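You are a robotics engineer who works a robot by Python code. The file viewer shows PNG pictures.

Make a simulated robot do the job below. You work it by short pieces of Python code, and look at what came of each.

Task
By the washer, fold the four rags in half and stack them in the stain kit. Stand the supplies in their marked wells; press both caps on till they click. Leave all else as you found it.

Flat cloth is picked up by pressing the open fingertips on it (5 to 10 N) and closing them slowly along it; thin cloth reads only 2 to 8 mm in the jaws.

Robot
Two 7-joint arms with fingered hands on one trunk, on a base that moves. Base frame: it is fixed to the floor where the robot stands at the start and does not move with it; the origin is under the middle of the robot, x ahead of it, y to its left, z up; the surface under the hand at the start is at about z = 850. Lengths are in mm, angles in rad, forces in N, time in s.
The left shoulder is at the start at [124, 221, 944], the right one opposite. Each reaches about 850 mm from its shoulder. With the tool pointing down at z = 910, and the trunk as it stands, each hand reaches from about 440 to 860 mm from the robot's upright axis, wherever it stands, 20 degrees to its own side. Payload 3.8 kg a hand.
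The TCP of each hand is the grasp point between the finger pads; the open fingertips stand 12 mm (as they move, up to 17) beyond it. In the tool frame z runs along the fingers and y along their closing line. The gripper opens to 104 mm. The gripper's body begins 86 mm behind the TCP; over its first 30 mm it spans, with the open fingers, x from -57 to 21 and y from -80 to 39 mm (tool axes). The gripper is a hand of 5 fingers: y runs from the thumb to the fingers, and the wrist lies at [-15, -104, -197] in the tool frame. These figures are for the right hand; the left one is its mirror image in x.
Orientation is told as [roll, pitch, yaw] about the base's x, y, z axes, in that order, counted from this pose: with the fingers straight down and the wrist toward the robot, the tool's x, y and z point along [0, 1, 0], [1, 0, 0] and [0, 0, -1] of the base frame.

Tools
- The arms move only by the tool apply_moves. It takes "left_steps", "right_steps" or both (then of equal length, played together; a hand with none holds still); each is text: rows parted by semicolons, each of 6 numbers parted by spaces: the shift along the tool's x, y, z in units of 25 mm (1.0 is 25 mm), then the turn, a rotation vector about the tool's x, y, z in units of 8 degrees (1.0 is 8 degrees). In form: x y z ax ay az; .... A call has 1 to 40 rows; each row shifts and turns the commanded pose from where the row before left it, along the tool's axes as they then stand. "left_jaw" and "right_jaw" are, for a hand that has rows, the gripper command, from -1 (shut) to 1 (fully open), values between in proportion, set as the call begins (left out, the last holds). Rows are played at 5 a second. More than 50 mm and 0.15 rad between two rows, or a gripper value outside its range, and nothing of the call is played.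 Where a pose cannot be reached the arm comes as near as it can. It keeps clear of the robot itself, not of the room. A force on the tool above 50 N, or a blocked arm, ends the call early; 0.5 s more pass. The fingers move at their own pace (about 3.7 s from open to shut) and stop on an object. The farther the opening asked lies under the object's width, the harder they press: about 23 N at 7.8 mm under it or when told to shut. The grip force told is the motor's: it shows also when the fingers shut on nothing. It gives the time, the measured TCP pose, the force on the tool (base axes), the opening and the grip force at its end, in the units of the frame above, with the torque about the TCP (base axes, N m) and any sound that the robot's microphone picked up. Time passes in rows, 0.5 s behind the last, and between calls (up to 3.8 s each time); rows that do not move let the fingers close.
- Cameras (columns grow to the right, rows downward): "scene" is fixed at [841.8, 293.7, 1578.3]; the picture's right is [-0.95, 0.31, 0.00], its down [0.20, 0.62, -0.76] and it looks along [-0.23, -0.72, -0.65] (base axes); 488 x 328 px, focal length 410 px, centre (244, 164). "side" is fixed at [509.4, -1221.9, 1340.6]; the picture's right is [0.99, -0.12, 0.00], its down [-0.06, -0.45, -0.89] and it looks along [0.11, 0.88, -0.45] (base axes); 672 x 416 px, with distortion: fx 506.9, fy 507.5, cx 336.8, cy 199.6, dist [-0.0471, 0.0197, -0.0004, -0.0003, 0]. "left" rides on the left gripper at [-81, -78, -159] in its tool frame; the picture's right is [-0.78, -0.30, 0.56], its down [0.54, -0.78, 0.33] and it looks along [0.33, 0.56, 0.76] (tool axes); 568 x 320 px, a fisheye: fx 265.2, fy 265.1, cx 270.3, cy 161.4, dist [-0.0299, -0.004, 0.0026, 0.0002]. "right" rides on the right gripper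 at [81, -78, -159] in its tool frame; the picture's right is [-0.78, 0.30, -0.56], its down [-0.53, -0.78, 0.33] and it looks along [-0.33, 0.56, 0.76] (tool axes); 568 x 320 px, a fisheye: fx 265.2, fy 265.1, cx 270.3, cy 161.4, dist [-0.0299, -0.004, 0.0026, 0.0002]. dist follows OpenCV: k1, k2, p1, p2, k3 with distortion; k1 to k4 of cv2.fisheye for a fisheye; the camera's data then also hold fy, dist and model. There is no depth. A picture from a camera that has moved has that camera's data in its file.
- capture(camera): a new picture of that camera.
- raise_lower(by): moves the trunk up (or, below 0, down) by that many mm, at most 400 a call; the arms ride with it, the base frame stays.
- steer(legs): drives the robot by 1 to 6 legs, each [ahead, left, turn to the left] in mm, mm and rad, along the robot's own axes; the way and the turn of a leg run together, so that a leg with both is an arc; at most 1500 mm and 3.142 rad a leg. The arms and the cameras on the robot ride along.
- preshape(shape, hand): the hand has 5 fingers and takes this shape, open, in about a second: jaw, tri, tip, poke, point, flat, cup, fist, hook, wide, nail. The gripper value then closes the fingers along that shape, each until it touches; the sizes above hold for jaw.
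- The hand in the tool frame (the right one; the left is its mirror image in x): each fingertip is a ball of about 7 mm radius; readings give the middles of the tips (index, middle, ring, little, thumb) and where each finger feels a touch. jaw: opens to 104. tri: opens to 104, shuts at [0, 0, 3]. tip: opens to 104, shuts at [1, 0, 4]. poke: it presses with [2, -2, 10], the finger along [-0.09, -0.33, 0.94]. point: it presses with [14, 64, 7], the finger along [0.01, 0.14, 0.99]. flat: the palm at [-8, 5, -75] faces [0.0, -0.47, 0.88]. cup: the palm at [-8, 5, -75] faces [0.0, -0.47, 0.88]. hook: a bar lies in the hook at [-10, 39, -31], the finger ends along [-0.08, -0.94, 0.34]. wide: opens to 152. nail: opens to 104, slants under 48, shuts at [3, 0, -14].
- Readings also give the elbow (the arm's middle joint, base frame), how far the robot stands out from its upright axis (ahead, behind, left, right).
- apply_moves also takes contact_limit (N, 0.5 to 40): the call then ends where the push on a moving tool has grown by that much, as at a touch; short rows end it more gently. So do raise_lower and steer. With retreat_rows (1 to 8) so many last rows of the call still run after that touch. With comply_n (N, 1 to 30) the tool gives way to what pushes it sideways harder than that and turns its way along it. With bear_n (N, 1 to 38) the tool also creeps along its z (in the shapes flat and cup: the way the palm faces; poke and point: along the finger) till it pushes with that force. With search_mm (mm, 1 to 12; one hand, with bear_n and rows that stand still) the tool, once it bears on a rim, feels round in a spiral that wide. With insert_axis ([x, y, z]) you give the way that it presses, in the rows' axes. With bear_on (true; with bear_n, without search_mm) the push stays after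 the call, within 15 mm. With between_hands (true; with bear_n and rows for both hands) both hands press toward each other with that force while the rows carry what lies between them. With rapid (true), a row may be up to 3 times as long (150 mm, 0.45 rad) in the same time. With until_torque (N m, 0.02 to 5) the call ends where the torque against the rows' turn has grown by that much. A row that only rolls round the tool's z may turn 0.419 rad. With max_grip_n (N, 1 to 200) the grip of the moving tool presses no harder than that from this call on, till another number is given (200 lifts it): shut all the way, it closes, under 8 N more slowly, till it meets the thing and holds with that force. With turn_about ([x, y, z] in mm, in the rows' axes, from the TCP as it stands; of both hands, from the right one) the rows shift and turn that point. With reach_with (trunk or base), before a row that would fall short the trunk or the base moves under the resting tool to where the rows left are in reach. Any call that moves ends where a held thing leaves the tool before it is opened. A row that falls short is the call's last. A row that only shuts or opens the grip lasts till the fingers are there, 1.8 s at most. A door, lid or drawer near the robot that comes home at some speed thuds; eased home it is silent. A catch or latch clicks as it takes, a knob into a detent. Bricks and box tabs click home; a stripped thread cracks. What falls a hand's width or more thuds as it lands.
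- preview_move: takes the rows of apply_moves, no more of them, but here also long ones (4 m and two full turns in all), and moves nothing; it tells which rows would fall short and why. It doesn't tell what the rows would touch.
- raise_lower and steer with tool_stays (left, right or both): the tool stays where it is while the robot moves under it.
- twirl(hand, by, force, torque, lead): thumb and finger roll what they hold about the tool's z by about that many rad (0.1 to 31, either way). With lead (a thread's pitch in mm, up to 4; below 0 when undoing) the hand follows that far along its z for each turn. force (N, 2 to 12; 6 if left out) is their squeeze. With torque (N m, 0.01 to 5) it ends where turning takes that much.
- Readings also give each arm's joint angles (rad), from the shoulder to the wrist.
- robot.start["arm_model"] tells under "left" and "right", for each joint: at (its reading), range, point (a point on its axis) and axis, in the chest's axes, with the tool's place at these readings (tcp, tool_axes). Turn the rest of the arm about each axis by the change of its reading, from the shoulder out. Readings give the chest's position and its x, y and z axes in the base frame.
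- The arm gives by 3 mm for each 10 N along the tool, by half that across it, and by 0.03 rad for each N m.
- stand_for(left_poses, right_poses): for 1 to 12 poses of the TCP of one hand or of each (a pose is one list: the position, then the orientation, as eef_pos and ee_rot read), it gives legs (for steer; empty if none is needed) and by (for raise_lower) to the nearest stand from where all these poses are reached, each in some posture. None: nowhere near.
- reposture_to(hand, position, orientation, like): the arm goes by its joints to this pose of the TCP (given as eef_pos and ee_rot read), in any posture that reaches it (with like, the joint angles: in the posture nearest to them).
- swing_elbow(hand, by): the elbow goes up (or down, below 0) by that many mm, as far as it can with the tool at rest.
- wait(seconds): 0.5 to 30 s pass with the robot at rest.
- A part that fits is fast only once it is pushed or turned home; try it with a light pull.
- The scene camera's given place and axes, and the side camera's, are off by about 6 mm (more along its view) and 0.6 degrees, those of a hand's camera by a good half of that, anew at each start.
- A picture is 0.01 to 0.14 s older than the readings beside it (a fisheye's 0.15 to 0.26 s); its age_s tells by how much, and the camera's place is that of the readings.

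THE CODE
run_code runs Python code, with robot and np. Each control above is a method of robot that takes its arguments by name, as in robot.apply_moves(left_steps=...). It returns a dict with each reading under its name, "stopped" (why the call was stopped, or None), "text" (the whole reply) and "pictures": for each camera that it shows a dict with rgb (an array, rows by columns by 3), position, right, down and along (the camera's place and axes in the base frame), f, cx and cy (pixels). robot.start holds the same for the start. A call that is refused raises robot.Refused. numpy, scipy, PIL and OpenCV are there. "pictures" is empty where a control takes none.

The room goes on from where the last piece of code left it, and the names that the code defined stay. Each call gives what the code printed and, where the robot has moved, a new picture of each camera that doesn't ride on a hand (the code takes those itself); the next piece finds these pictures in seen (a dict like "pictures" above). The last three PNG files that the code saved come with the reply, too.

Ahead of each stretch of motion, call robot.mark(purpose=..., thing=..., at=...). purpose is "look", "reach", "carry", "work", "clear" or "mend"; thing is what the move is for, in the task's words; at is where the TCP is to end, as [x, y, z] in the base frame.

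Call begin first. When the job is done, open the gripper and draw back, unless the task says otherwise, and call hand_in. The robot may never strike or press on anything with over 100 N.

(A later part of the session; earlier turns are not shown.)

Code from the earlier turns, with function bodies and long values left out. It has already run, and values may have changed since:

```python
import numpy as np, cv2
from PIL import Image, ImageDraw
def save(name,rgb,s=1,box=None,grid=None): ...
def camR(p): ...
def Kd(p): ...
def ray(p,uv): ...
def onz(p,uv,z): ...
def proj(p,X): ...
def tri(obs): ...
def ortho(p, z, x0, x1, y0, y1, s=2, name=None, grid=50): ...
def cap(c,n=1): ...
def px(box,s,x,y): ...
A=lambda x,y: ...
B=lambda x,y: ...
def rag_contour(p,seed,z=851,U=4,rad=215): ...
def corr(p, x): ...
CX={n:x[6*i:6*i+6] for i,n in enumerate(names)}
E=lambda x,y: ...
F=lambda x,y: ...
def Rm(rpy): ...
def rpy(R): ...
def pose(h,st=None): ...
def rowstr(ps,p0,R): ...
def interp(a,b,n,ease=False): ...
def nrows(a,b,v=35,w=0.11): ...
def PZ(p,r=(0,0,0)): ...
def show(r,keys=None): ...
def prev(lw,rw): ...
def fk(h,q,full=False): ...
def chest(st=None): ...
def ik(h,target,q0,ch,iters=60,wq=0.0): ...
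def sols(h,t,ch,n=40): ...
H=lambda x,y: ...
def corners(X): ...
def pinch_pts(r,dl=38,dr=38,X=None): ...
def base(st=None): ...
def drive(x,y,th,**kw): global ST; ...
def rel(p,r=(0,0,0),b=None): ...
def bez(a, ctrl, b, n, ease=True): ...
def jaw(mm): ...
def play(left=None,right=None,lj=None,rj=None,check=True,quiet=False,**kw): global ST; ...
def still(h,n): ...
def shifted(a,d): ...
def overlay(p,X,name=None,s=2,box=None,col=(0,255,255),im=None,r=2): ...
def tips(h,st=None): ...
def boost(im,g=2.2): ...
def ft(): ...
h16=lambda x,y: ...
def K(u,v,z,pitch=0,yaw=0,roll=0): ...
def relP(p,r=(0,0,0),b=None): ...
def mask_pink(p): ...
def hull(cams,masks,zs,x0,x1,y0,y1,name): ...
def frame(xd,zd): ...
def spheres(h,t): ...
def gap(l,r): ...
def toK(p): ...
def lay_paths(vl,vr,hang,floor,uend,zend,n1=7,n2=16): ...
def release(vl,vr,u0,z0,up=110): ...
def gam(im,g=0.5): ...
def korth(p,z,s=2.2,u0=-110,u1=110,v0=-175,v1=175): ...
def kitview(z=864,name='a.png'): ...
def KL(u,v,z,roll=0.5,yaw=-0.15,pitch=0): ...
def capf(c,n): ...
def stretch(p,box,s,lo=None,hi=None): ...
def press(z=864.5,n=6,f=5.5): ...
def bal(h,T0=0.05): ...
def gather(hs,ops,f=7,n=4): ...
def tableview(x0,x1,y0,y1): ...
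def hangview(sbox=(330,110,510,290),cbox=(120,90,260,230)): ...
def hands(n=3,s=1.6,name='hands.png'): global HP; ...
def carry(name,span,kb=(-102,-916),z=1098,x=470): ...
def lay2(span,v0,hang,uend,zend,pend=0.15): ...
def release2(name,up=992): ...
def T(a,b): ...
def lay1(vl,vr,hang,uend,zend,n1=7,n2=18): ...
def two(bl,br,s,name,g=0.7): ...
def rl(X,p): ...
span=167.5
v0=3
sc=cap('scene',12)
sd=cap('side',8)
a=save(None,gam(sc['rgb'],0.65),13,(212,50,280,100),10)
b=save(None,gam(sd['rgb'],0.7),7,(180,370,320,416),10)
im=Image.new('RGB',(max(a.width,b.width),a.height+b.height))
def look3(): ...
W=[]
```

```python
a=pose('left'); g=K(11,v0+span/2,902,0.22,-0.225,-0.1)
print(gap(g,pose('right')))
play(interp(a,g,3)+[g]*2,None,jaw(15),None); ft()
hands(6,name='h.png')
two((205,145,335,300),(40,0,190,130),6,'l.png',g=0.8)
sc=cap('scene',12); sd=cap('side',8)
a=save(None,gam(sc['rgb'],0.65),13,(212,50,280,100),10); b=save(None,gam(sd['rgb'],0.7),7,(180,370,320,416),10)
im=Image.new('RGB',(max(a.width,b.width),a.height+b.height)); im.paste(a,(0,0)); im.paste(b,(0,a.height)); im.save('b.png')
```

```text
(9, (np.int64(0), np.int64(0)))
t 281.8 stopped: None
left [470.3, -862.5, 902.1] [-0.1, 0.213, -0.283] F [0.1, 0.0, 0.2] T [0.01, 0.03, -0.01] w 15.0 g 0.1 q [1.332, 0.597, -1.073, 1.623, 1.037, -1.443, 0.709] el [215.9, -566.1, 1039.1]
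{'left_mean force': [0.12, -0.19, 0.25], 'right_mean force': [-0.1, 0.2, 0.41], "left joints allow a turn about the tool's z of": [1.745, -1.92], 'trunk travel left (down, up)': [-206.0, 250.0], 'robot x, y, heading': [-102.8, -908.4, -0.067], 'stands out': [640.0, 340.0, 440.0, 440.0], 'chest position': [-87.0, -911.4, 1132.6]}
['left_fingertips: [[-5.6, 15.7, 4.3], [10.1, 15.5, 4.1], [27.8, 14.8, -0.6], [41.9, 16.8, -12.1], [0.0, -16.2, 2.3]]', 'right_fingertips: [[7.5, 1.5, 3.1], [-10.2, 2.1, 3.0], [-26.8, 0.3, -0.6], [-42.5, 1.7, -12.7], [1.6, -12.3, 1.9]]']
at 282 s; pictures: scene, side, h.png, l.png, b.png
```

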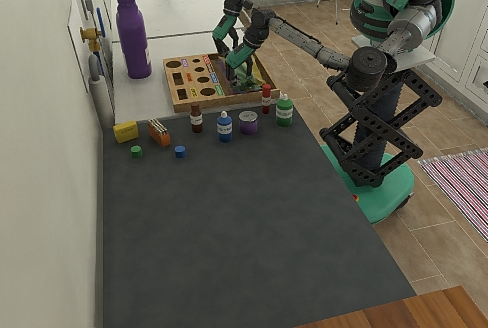

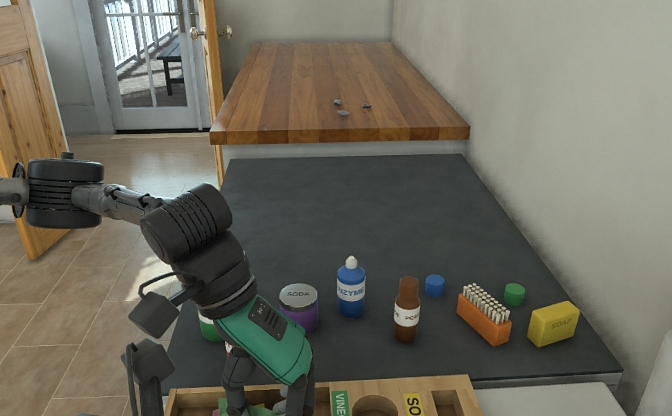

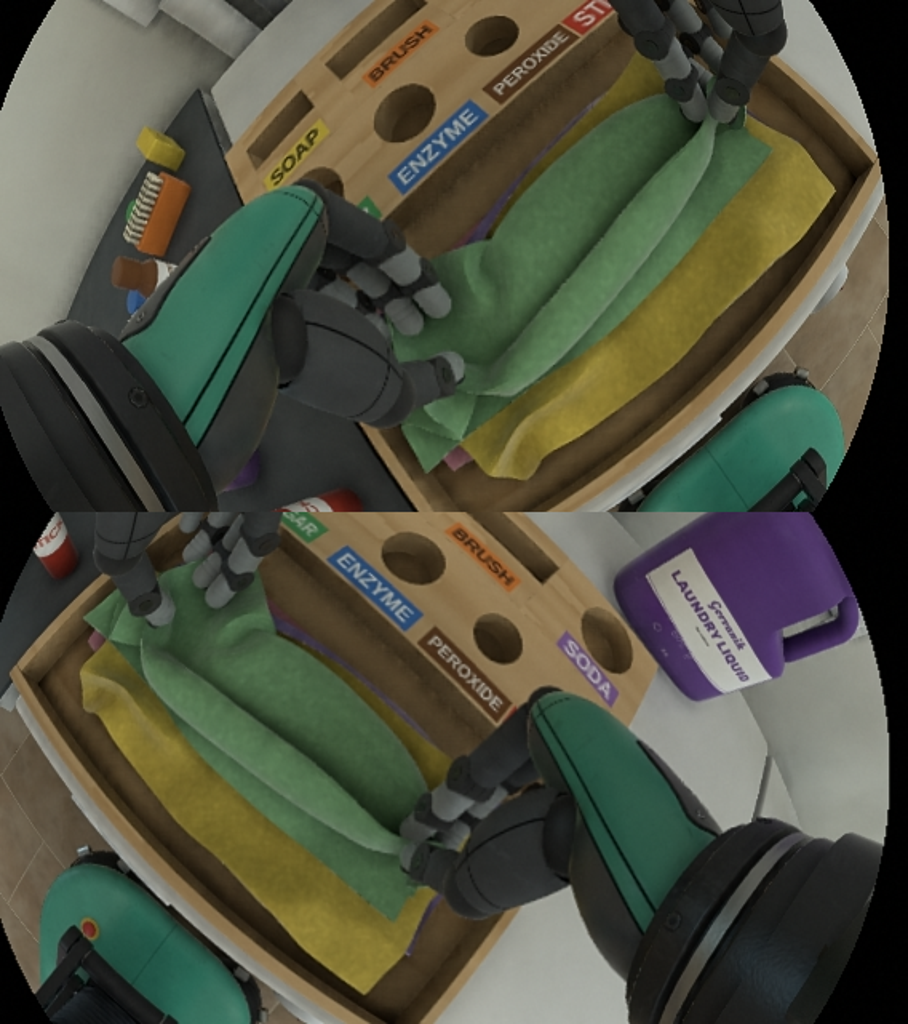

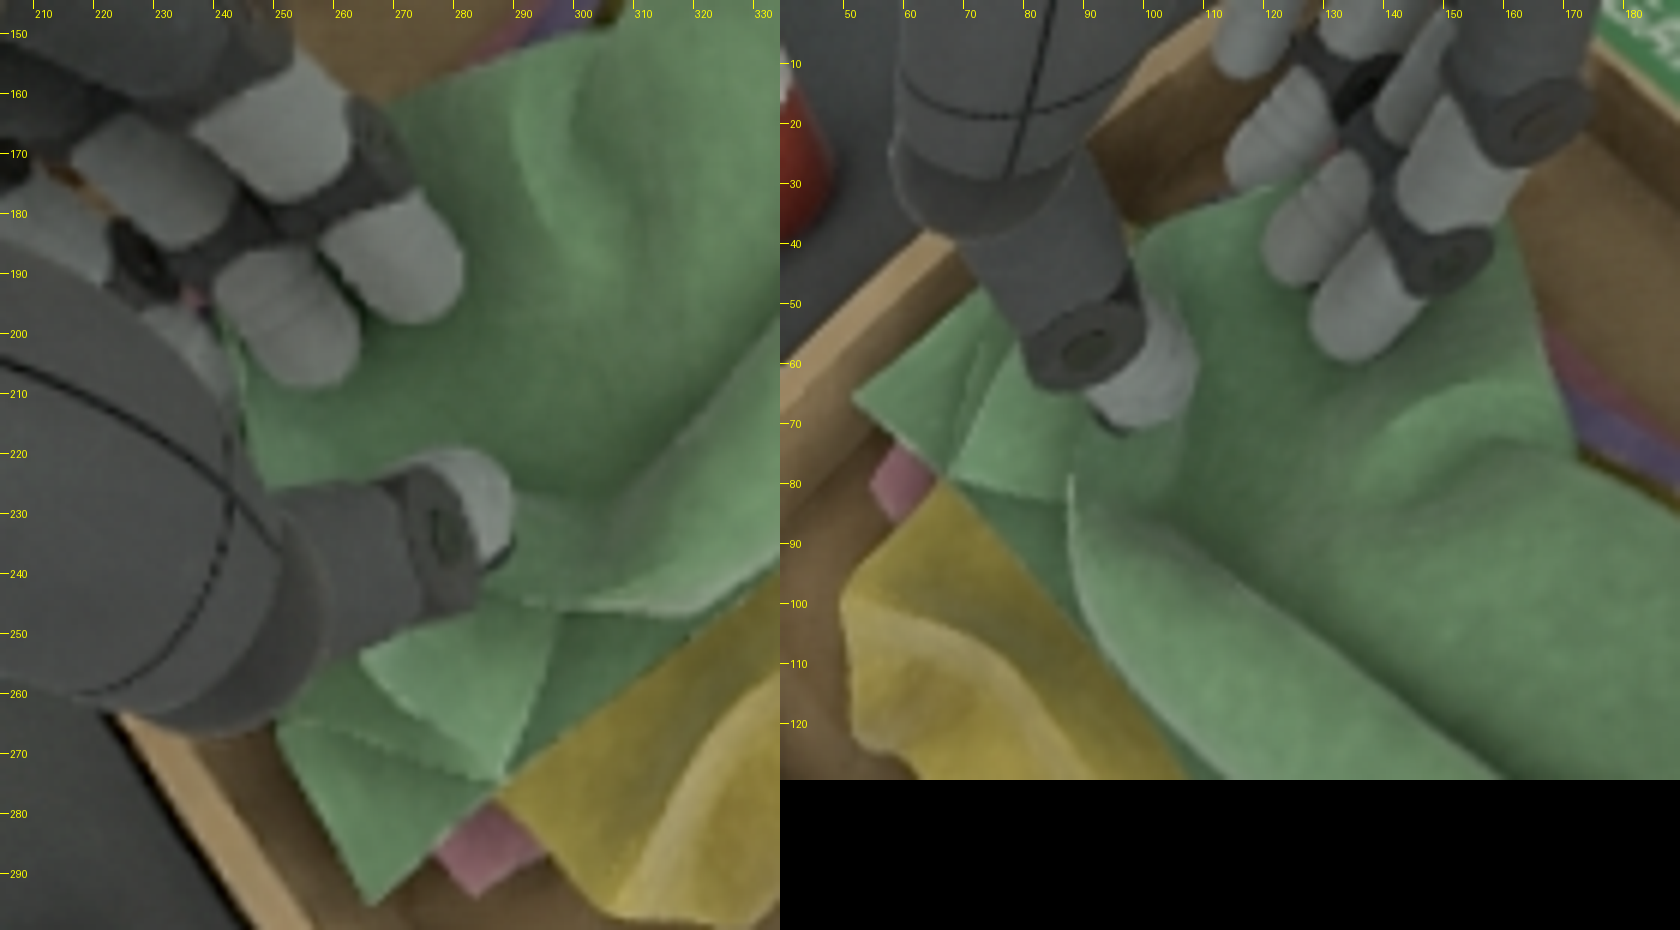

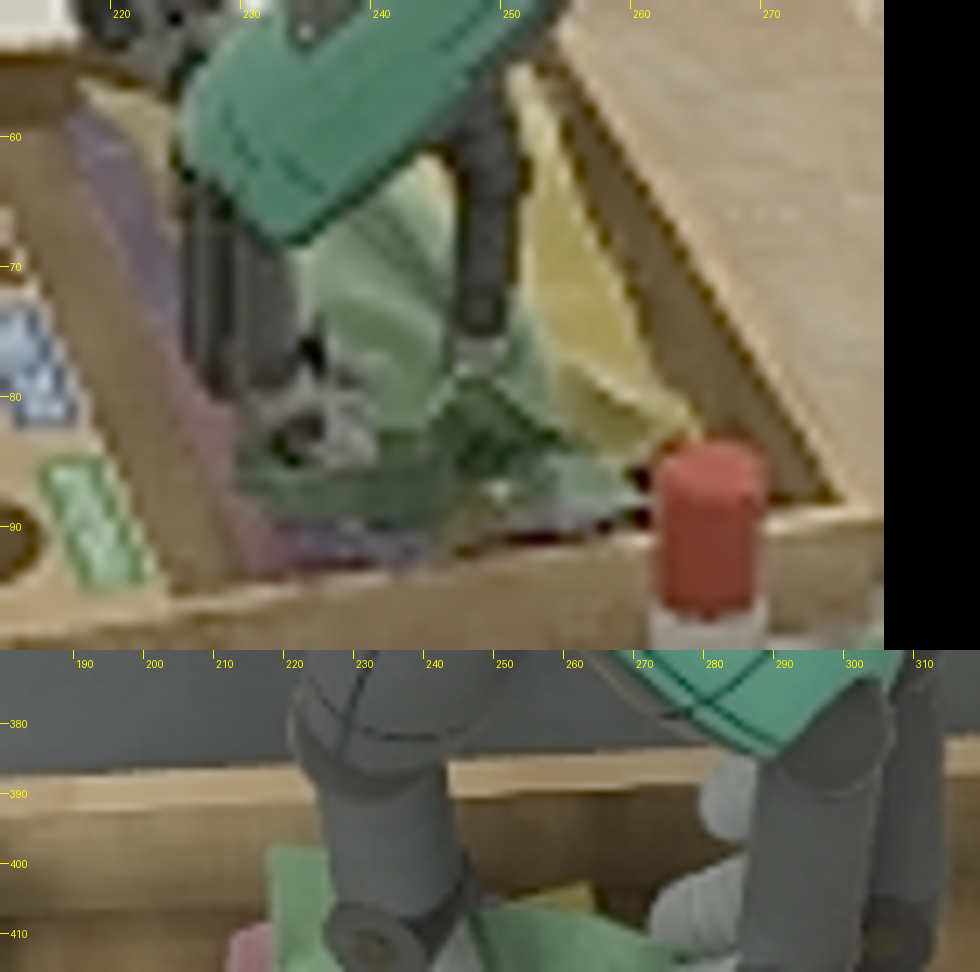

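```python
SD=corr(sd,CX['side']); SC=corr(sc,CX['scene']); L=corr(HP['left'],CX['left']); R=corr(HP['right'],CX['right'])
def onv(p,uv,v):
    a=toK(onz(p,uv,860)); b=toK(onz(p,uv,900)); t=(v-a[1])/(b[1]-a[1]); return a+t*(b-a)
for nm,uv,v in (('botcorner',(244.5,90.5),135),('front',(229.8,86),105),('top1',(238,83),112),('top2',(244,82.5),115),('peak',(247.5,79),115),('tip',(254.3,83.3),110),('under',(250,87),130),('corner',(260.5,88),137)):
    print(nm,np.round(onv(SC,uv,v)))
for nm,a,b in (('tip',(287,275),(67,78)),('corner',(266,295),(51.5,65.5))):
    print(nm,[np.round(toK(onz(L,a,z))) for z in (885,895,905)],[np.round(toK(onz(R,b,z))) for z in (885,895,905)])
o=[korth(corr(HP[h],CX[h]),897) for h in ('left','right')]
im=Image.fromarray(np.hstack(o)); im.resize((int(im.width*1.25),int(im.height*1.25)),Image.LANCZOS).save('a.png')
```

```text
botcorner [ 19. 135. 882.]
front [ 61. 105. 888.]
top1 [ 35. 112. 899.]
top2 [ 16. 115. 900.]
peak [  4. 115. 911.]
tip [-21. 110. 888.]
under [ -1. 130. 889.]
corner [-34. 137. 884.]
tip [array([-30., 111., 885.]), array([-31., 107., 895.]), array([-31., 103., 905.])] [array([-32., 116., 885.]), array([-32., 109., 895.]), array([-32., 103., 905.])]
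corner [array([-34., 137., 885.]), array([-34., 132., 895.]), array([-35., 126., 905.])] [array([-36., 141., 885.]), array([-36., 133., 895.]), array([-36., 125., 905.])]
at 282 s; pictures: a.png
```

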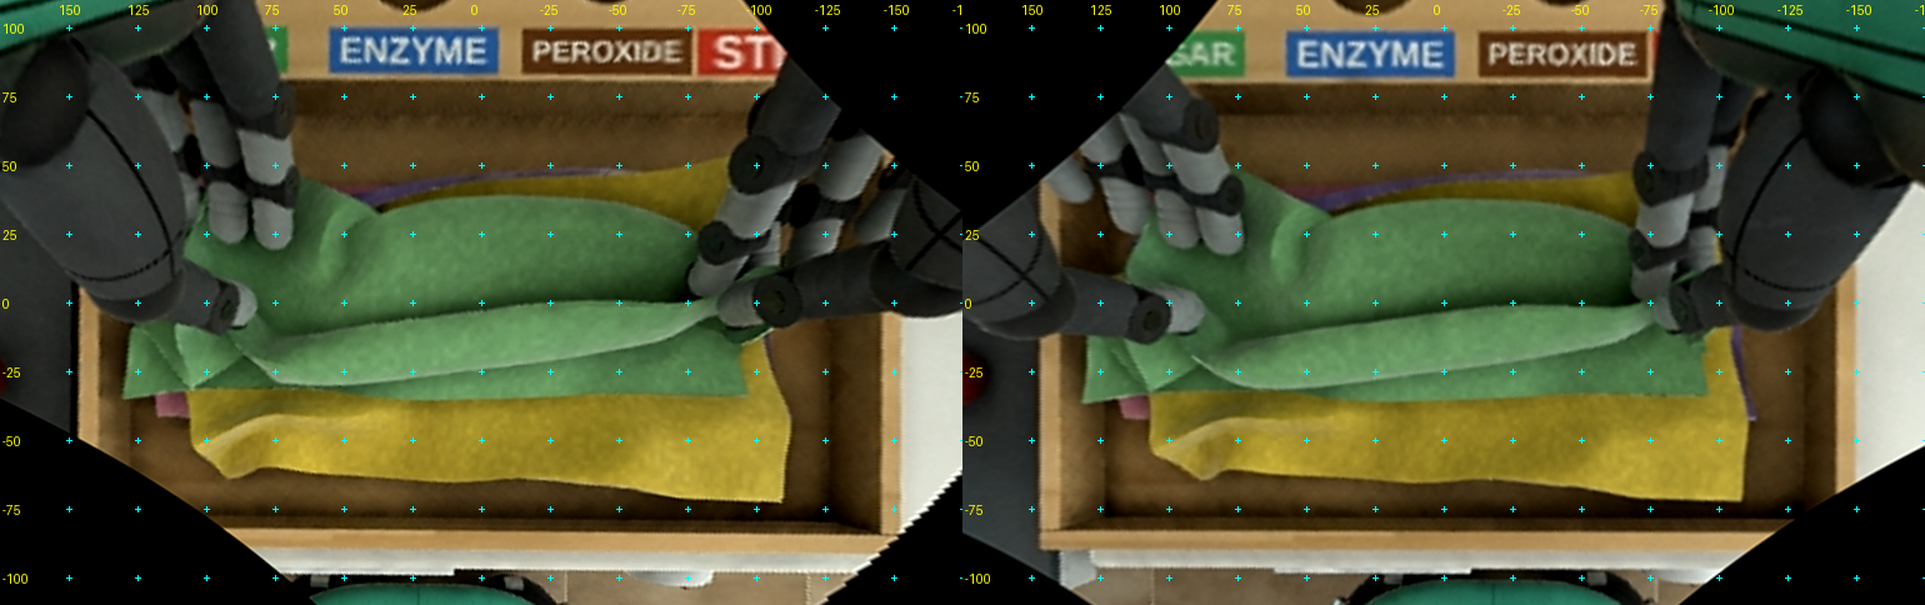

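```python
r=tri([(L,(264,254)),(SC,(247.5,79))]); print(toK(r[0]),r[1])
a=pose('left'); up=K(5,100,921,0.05,-0.12,-0.03); g=K(3,104,901,0.0,-0.1,0)
print(gap(g,pose('right')),gap(up,pose('right')))
robot.mark(purpose='mend',thing='green rag',at=[float(v) for v in g[0]])
play([(a[0]+[0,0,10],a[1])]+interp((a[0]+[0,0,10],a[1]),up,3)+interp(up,g,4),None,jaw(34),None); ft()
def look4():
    global sc,sd
    hands(6,name=None)
    two((205,145,345,300),(20,0,180,140),6,'l.png',g=0.8)
    sc=cap('scene',12); sd=cap('side',8)
    a=save(None,gam(sc['rgb'],0.65),13,(212,50,280,100),10); b=save(None,gam(sd['rgb'],0.7),7,(180,350,320,416),10)
    im=Image.new('RGB',(max(a.width,b.width),a.height+b.height)); im.paste(a,(0,0)); im.paste(b,(0,a.height)); im.save('b.png')
look4()
```

```text
[ -3.96 106.69 904.84] [array([-2.5, -6.7]), array([1.6, 0.1])]
(31, (np.int64(0), np.int64(0))) (22, (np.int64(0), np.int64(0)))
t 284.4 stopped: None
left [462.6, -844.1, 901.5] [-0.003, 0.002, -0.159] F [0.2, -0.3, 0.2] T [0.05, 0.04, 0.01] w 32.4 g 0.1 q [1.272, 0.716, -1.11, 1.881, 0.761, -1.417, 0.935] el [196.0, -536.0, 1032.0]
{"left joints allow a turn about the tool's z of": [2.618, -2.618], 'trunk travel left (down, up)': [-206.0, 250.0], 'robot x, y, heading': [-102.8, -908.4, -0.067], 'stands out': [640.0, 340.0, 470.0, 440.0], 'chest position': [-87.0, -911.3, 1132.6]}
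['left_fingertips: [[-6.3, 23.9, 4.0], [11.4, 23.7, 4.1], [28.1, 24.3, 0.1], [42.0, 25.9, -11.9], [0.5, -24.8, 2.4]]', 'right_fingertips: [[7.5, 1.5, 3.1], [-10.2, 2.1, 3.0], [-26.8, 0.3, -0.6], [-42.5, 1.7, -12.7], [1.6, -12.3, 1.9]]']
at 284 s; pictures: scene, side, l.png, b.png
```

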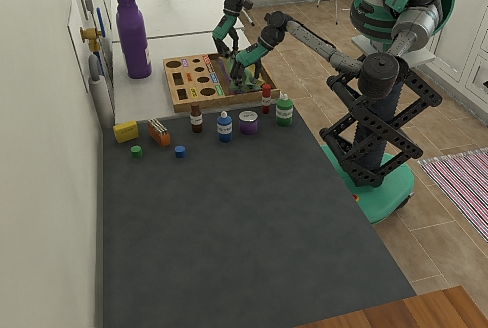

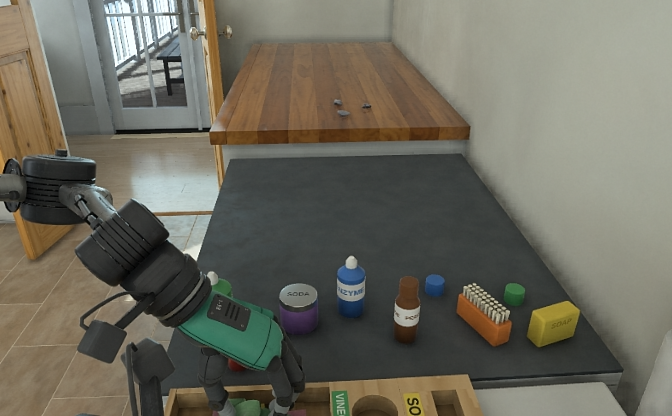

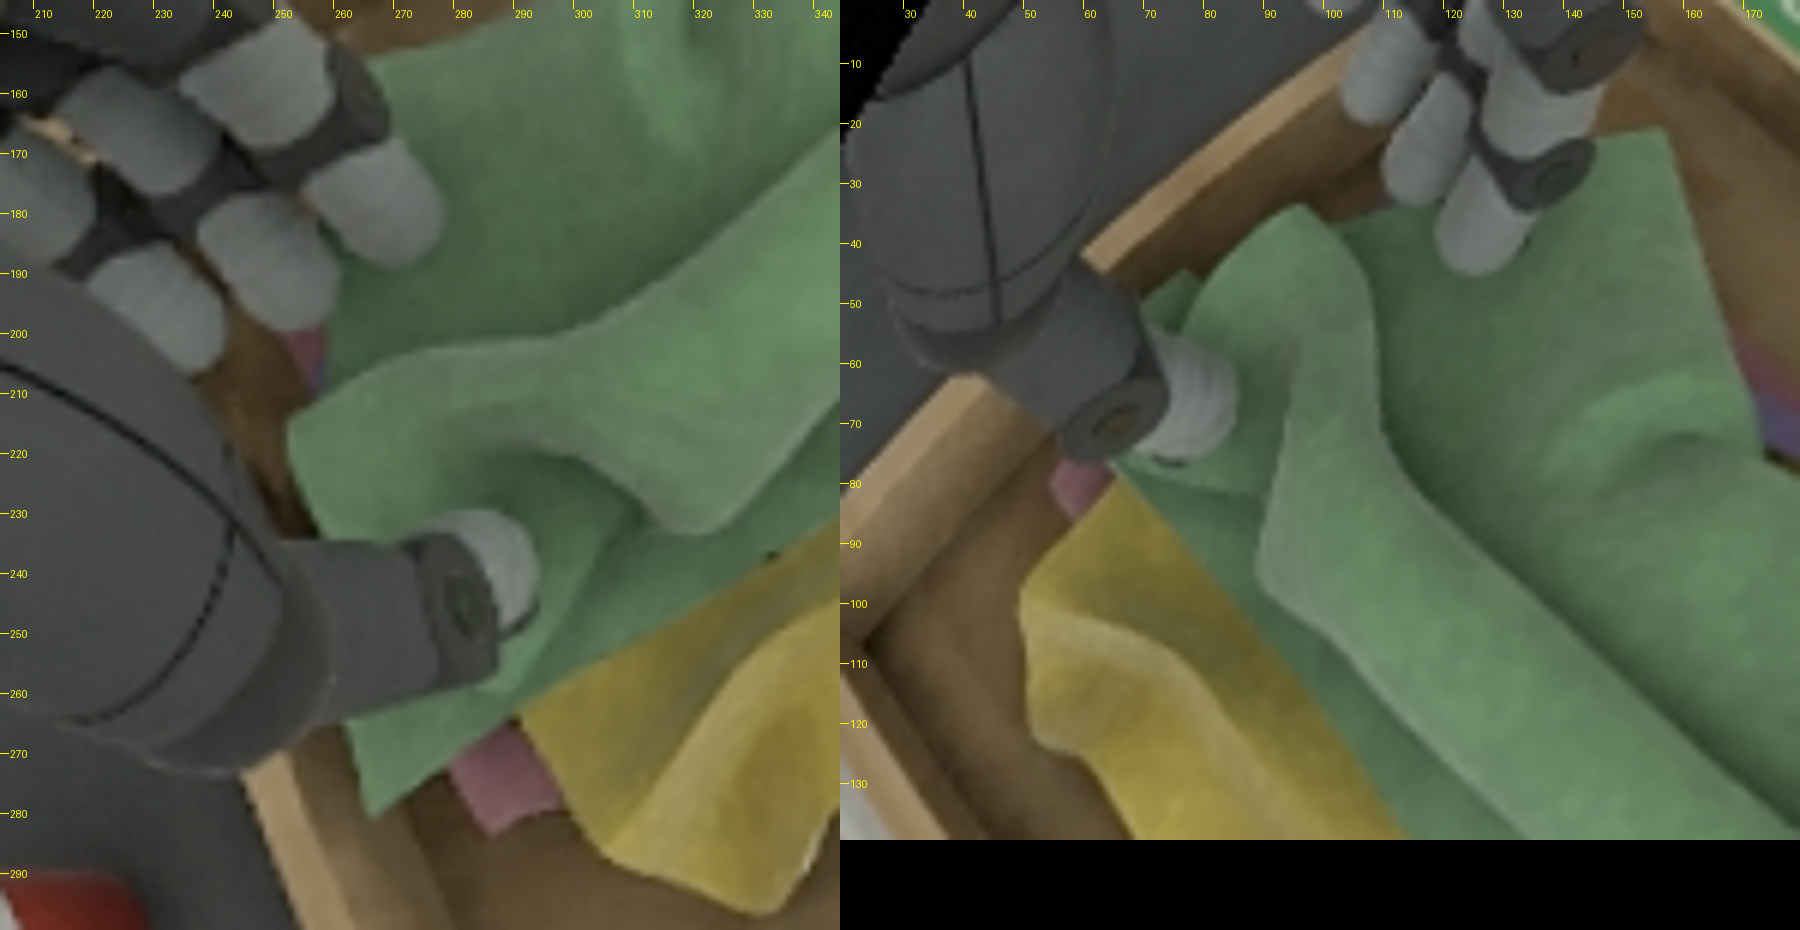

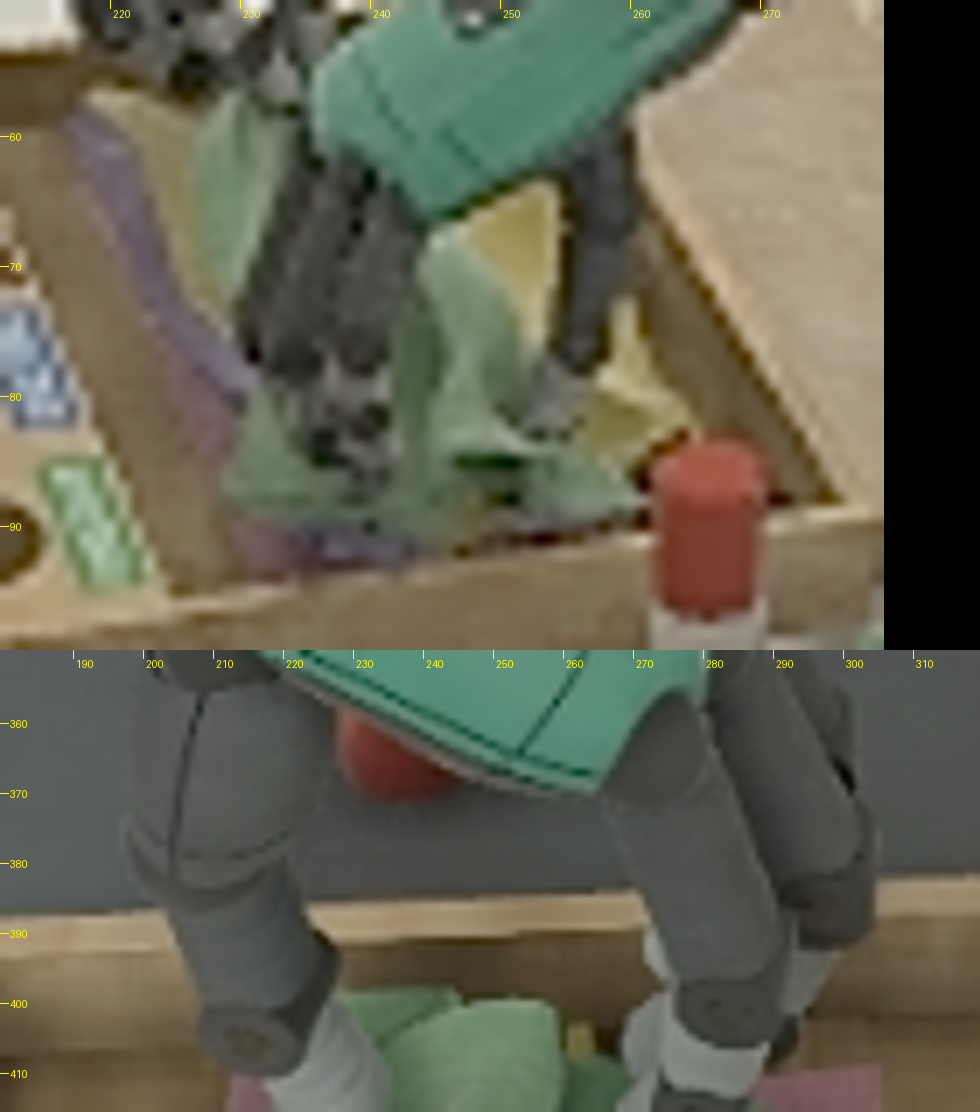

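```python
g=K(4,98,900.5,0.0,-0.1,0)
play(interp(pose('left'),g,2)+[g]*7,None,-1,None); ft()
look4()
```

```text
t 286.3 stopped: None
left [463.9, -850.3, 900.4] [-0.003, 0.002, -0.15] F [0.1, -0.4, 0.2] T [0.02, 0.02, 0.01] w 0.0 g 23.0 q [1.276, 0.693, -1.117, 1.868, 0.749, -1.426, 0.949] el [199.0, -542.0, 1030.1]
{'left_mean force': [0.09, -0.12, 0.08], 'right_mean force': [-0.17, 0.29, 0.41], "left joints allow a turn about the tool's z of": [2.618, -2.618], 'trunk travel left (down, up)': [-206.0, 250.0], 'robot x, y, heading': [-102.8, -908.4, -0.067], 'stands out': [640.0, 340.0, 460.0, 440.0], 'chest position': [-87.1, -911.3, 1132.6]}
['left_fingertips: [[-5.5, 5.0, 4.3], [11.5, 4.2, 4.2], [28.7, 0.1, 1.2], [43.2, 2.5, -13.0], [0.1, -7.8, 3.7]]', 'right_fingertips: [[7.5, 1.5, 3.1], [-10.2, 2.1, 3.0], [-26.8, 0.3, -0.6], [-42.5, 1.7, -12.7], [1.6, -12.3, 1.9]]']
at 287 s; pictures: scene, side, l.png, b.png
```

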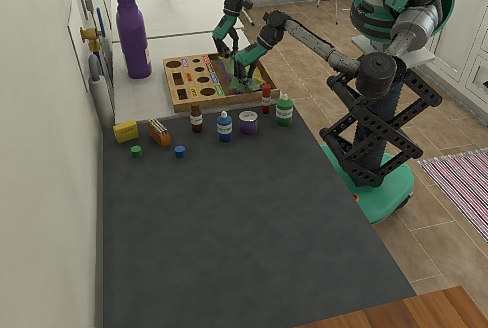

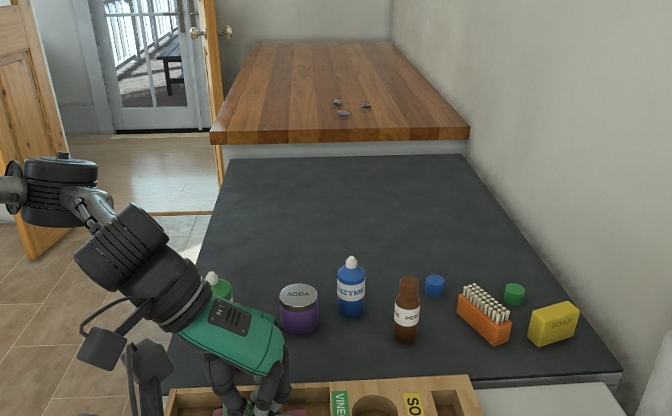

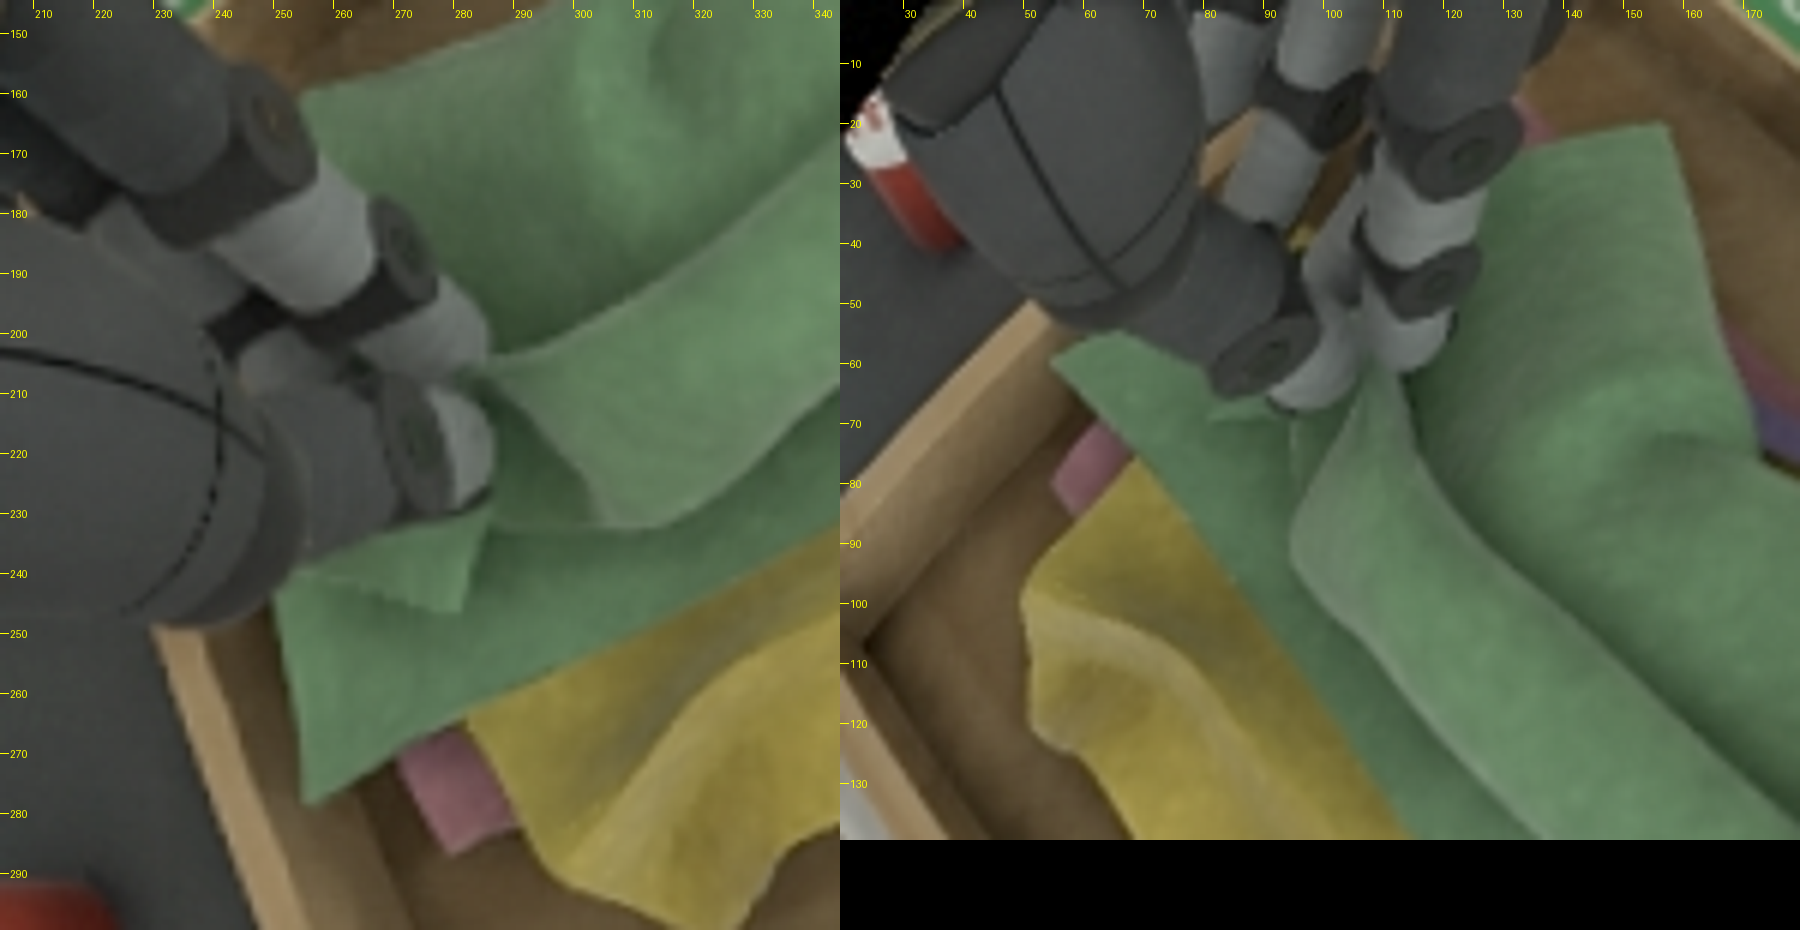

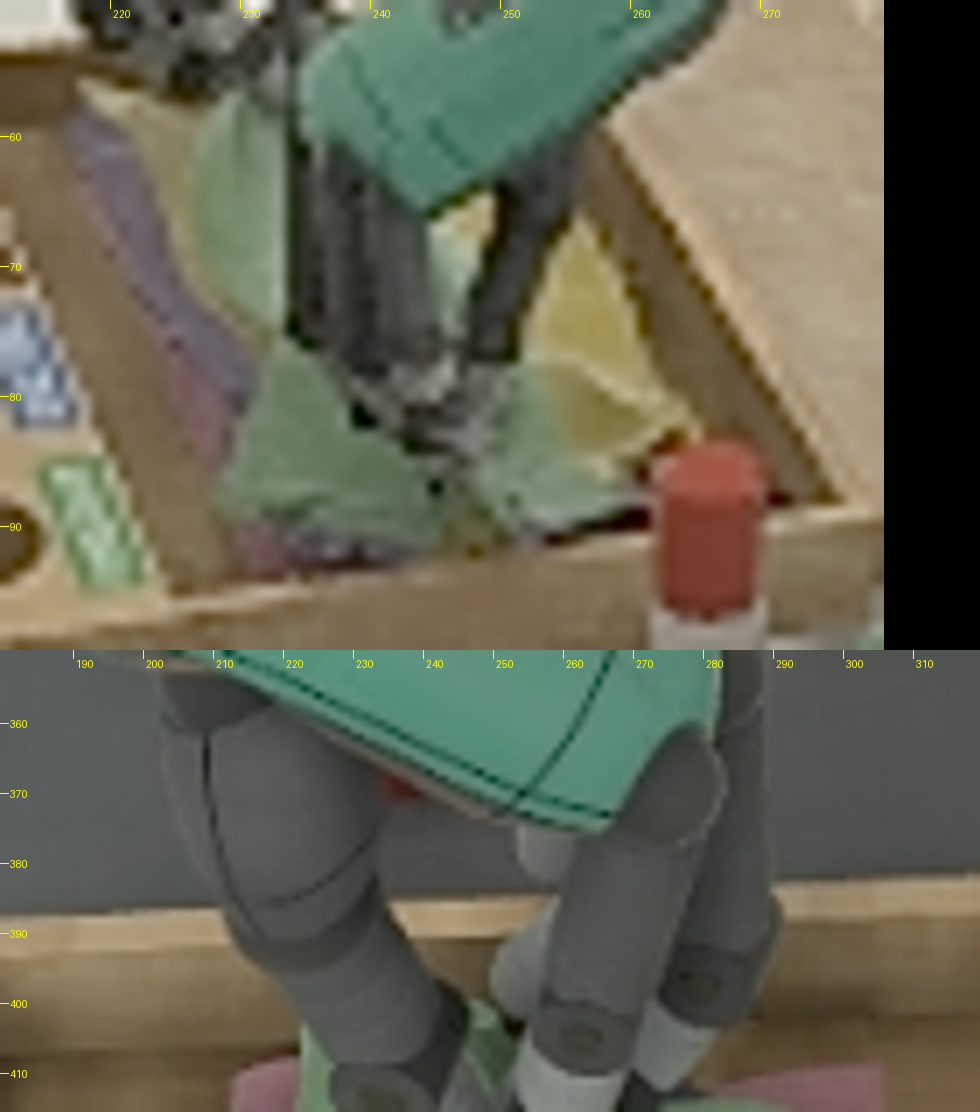

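```python
gl=K(0,96,945,0.1,-0.16,-0.05); gr=K(0,-80.5,945,0.15,0.2,0.07)
print(gap(gl,gr))
play(interp(pose('left'),gl,7),interp(pose('right'),gr,7)); ft()
look3()
```

```text
(9, (np.int64(0), np.int64(0)))
t 288.3 stopped: None
left [459.6, -852.1, 945.1] [-0.042, 0.099, -0.215] F [0.1, -0.4, 0.1] T [0.06, 0.0, 0.03] w 0.0 g 22.6 q [1.368, 0.667, -1.058, 1.799, 0.955, -1.504, 0.834] el [210.0, -547.9, 1052.1]
right [449.5, -1028.5, 945.6] [0.072, 0.149, 0.147] F [0.0, -0.1, 0.3] T [0.0, 0.02, 0.01] w 0.0 g 23.4 q [1.529, 0.677, -1.237, 1.73, 1.129, -1.4, 0.819] el [168.9, -1310.8, 1086.1]
{"left joints allow a turn about the tool's z of": [2.269, -2.269], "right joints allow a turn about the tool's z of": [2.094, -2.094], 'trunk travel left (down, up)': [-206.0, 250.0], 'robot x, y, heading': [-102.8, -908.4, -0.067], 'stands out': [620.0, 340.0, 460.0, 460.0], 'chest position': [-87.4, -911.5, 1132.8]}
['left_fingertips: [[-4.9, 4.8, 4.5], [6.6, 3.6, 5.1], [28.7, 0.1, 1.2], [43.2, 2.5, -13.0], [-2.2, -8.5, 3.9]]', 'right_fingertips: [[6.9, -0.1, 2.7], [-10.2, 2.1, 3.0], [-26.8, 0.3, -0.6], [-42.5, 1.7, -12.7], [1.6, -12.3, 1.9]]']
at 288 s; pictures: scene, side, h.png, a.png, b.png
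```

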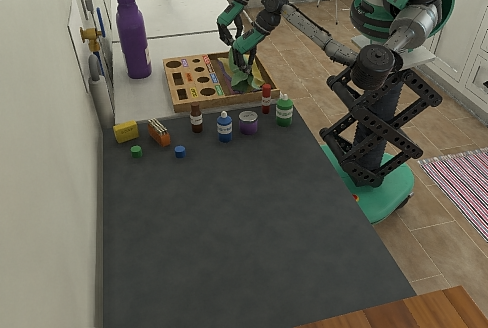

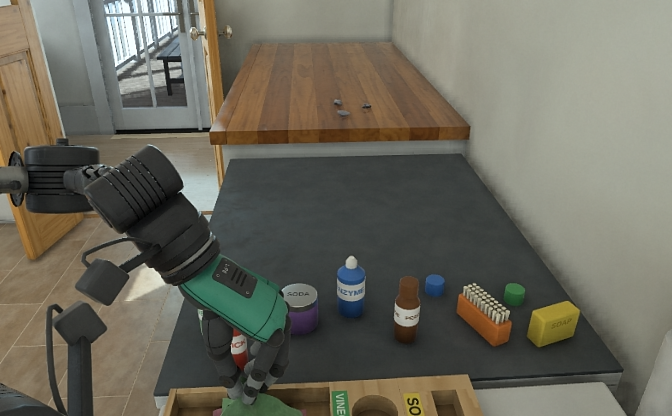

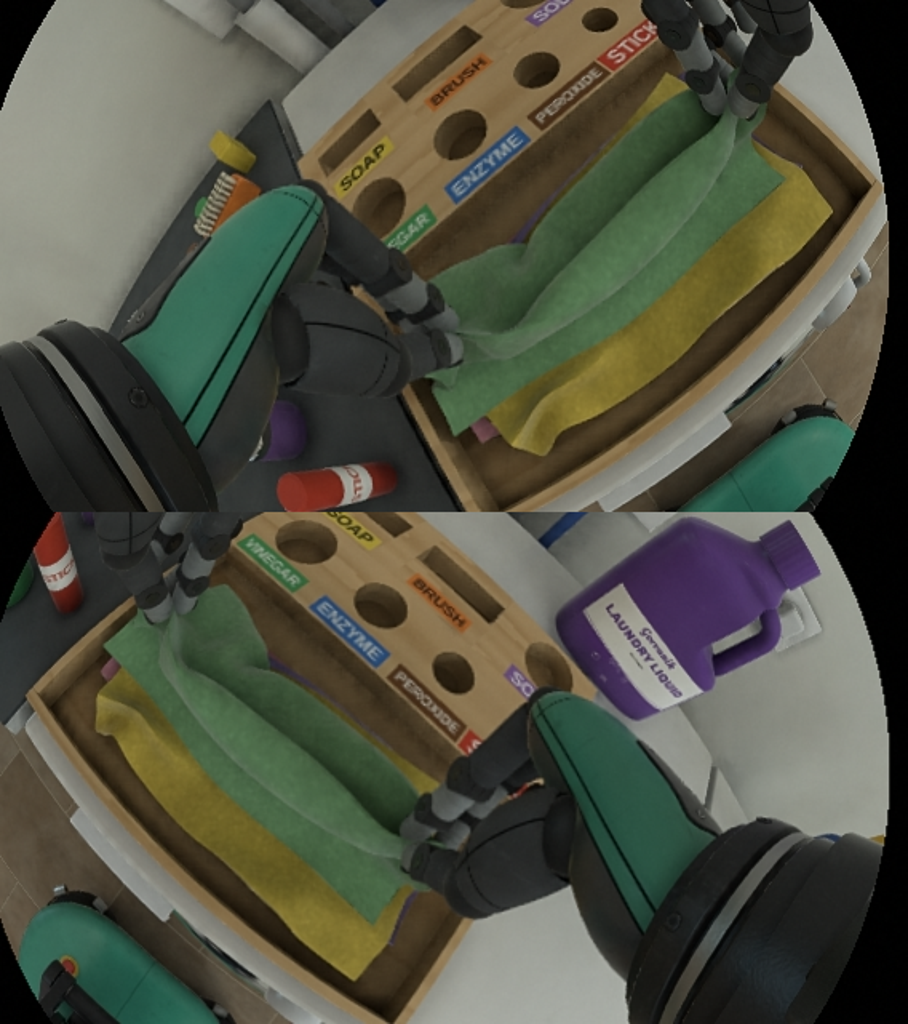

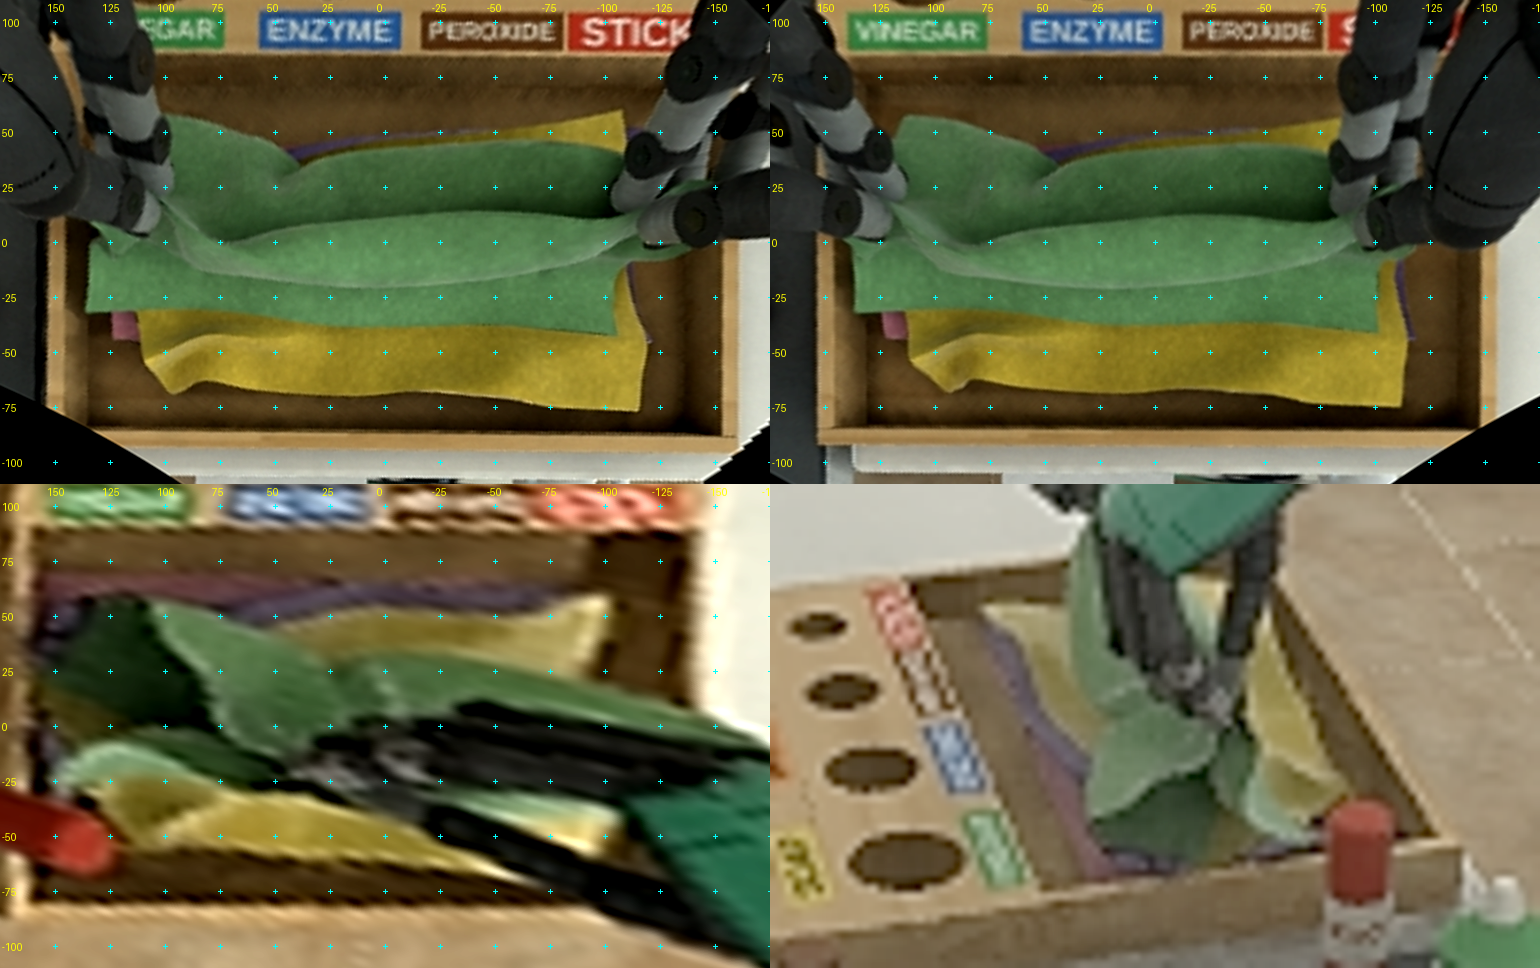

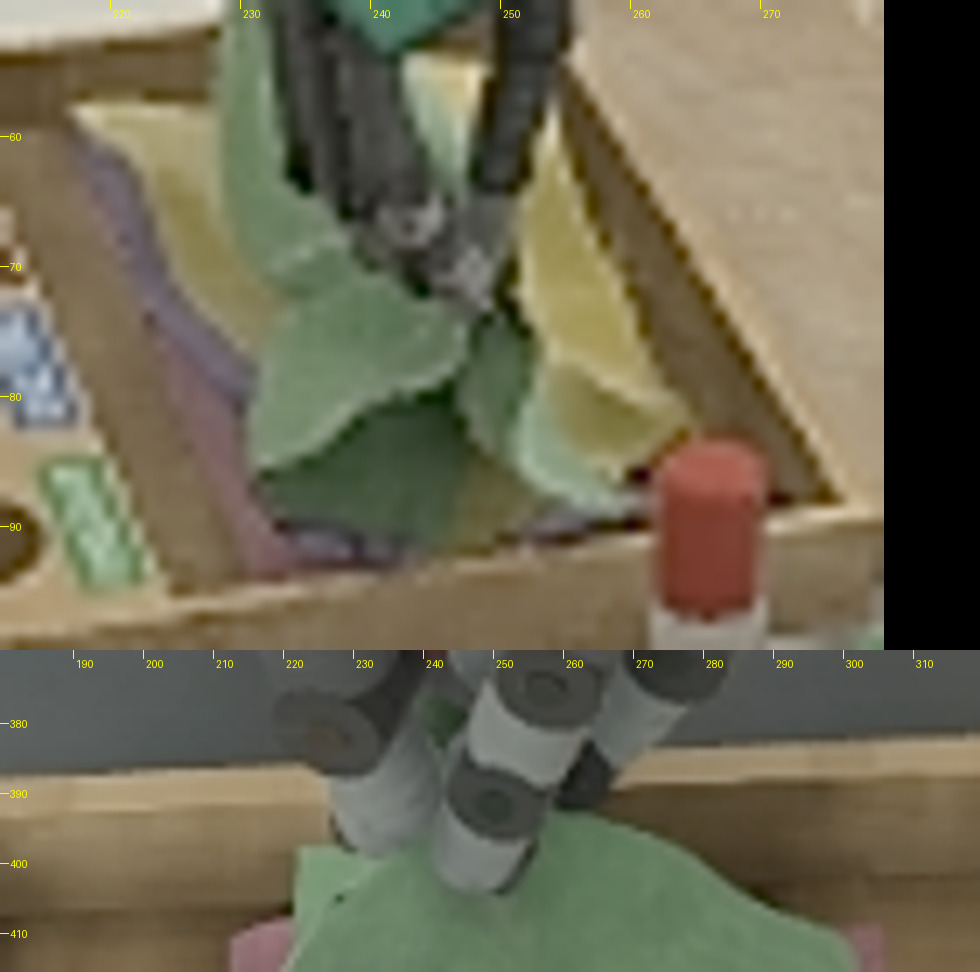

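```python
gl=K(-60,96,1018,0.15,-0.17,-0.07); gr=K(-60,-80.5,1018,0.15,0.19,0.07)
print(gap(gl,gr))
play(bez(pose('left'),[K(-5,96,1005)[0]],gl,9),bez(pose('right'),[K(-5,-80.5,1005)[0]],gr,9)); ft()
hands(4,name='h.png')
sc=cap('scene',12); sd=cap('side',6)
a=save(None,gam(sc['rgb'],0.7),9,(205,15,295,105),10); b=save(None,gam(sd['rgb'],0.8),5,(80,254,260,416),10)
im=Image.new('RGB',(a.width+b.width,a.height)); im.paste(a,(0,0)); im.paste(b,(a.width,0)); im.save('a.png')
```

```text
(10, (np.int64(0), np.int64(0)))
t 290.5 stopped: None
left [399.8, -848.9, 1018.1] [-0.073, 0.148, -0.22] F [-0.1, -0.3, 0.2] T [0.06, -0.01, 0.02] w 0.0 g 23.1 q [1.442, 0.7, -0.939, 1.957, 1.127, -1.716, 0.922] el [210.0, -539.1, 1075.0]
right [390.0, -1024.5, 1017.7] [0.071, 0.145, 0.129] F [0.1, 0.2, 0.3] T [-0.05, 0.03, -0.01] w 0.0 g 22.5 q [1.628, 0.747, -1.159, 1.939, 1.241, -1.574, 0.951] el [158.0, -1328.1, 1114.1]
{"left joints allow a turn about the tool's z of": [2.443, -2.443], "right joints allow a turn about the tool's z of": [2.443, -2.443], 'trunk travel left (down, up)': [-206.0, 250.0], 'robot x, y, heading': [-102.8, -908.4, -0.067], 'stands out': [560.0, 340.0, 470.0, 470.0], 'chest position': [-87.4, -911.3, 1133.5]}
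['left_fingertips: [[-4.9, 4.8, 4.5], [6.6, 3.6, 5.1], [28.7, 0.1, 1.2], [43.2, 2.5, -13.0], [-2.2, -8.5, 3.9]]', 'right_fingertips: [[6.9, -0.1, 2.7], [-10.2, 2.1, 3.0], [-26.8, 0.3, -0.6], [-42.5, 1.7, -12.7], [1.6, -12.3, 1.9]]']
at 291 s; pictures: scene, side, h.png, a.png
```

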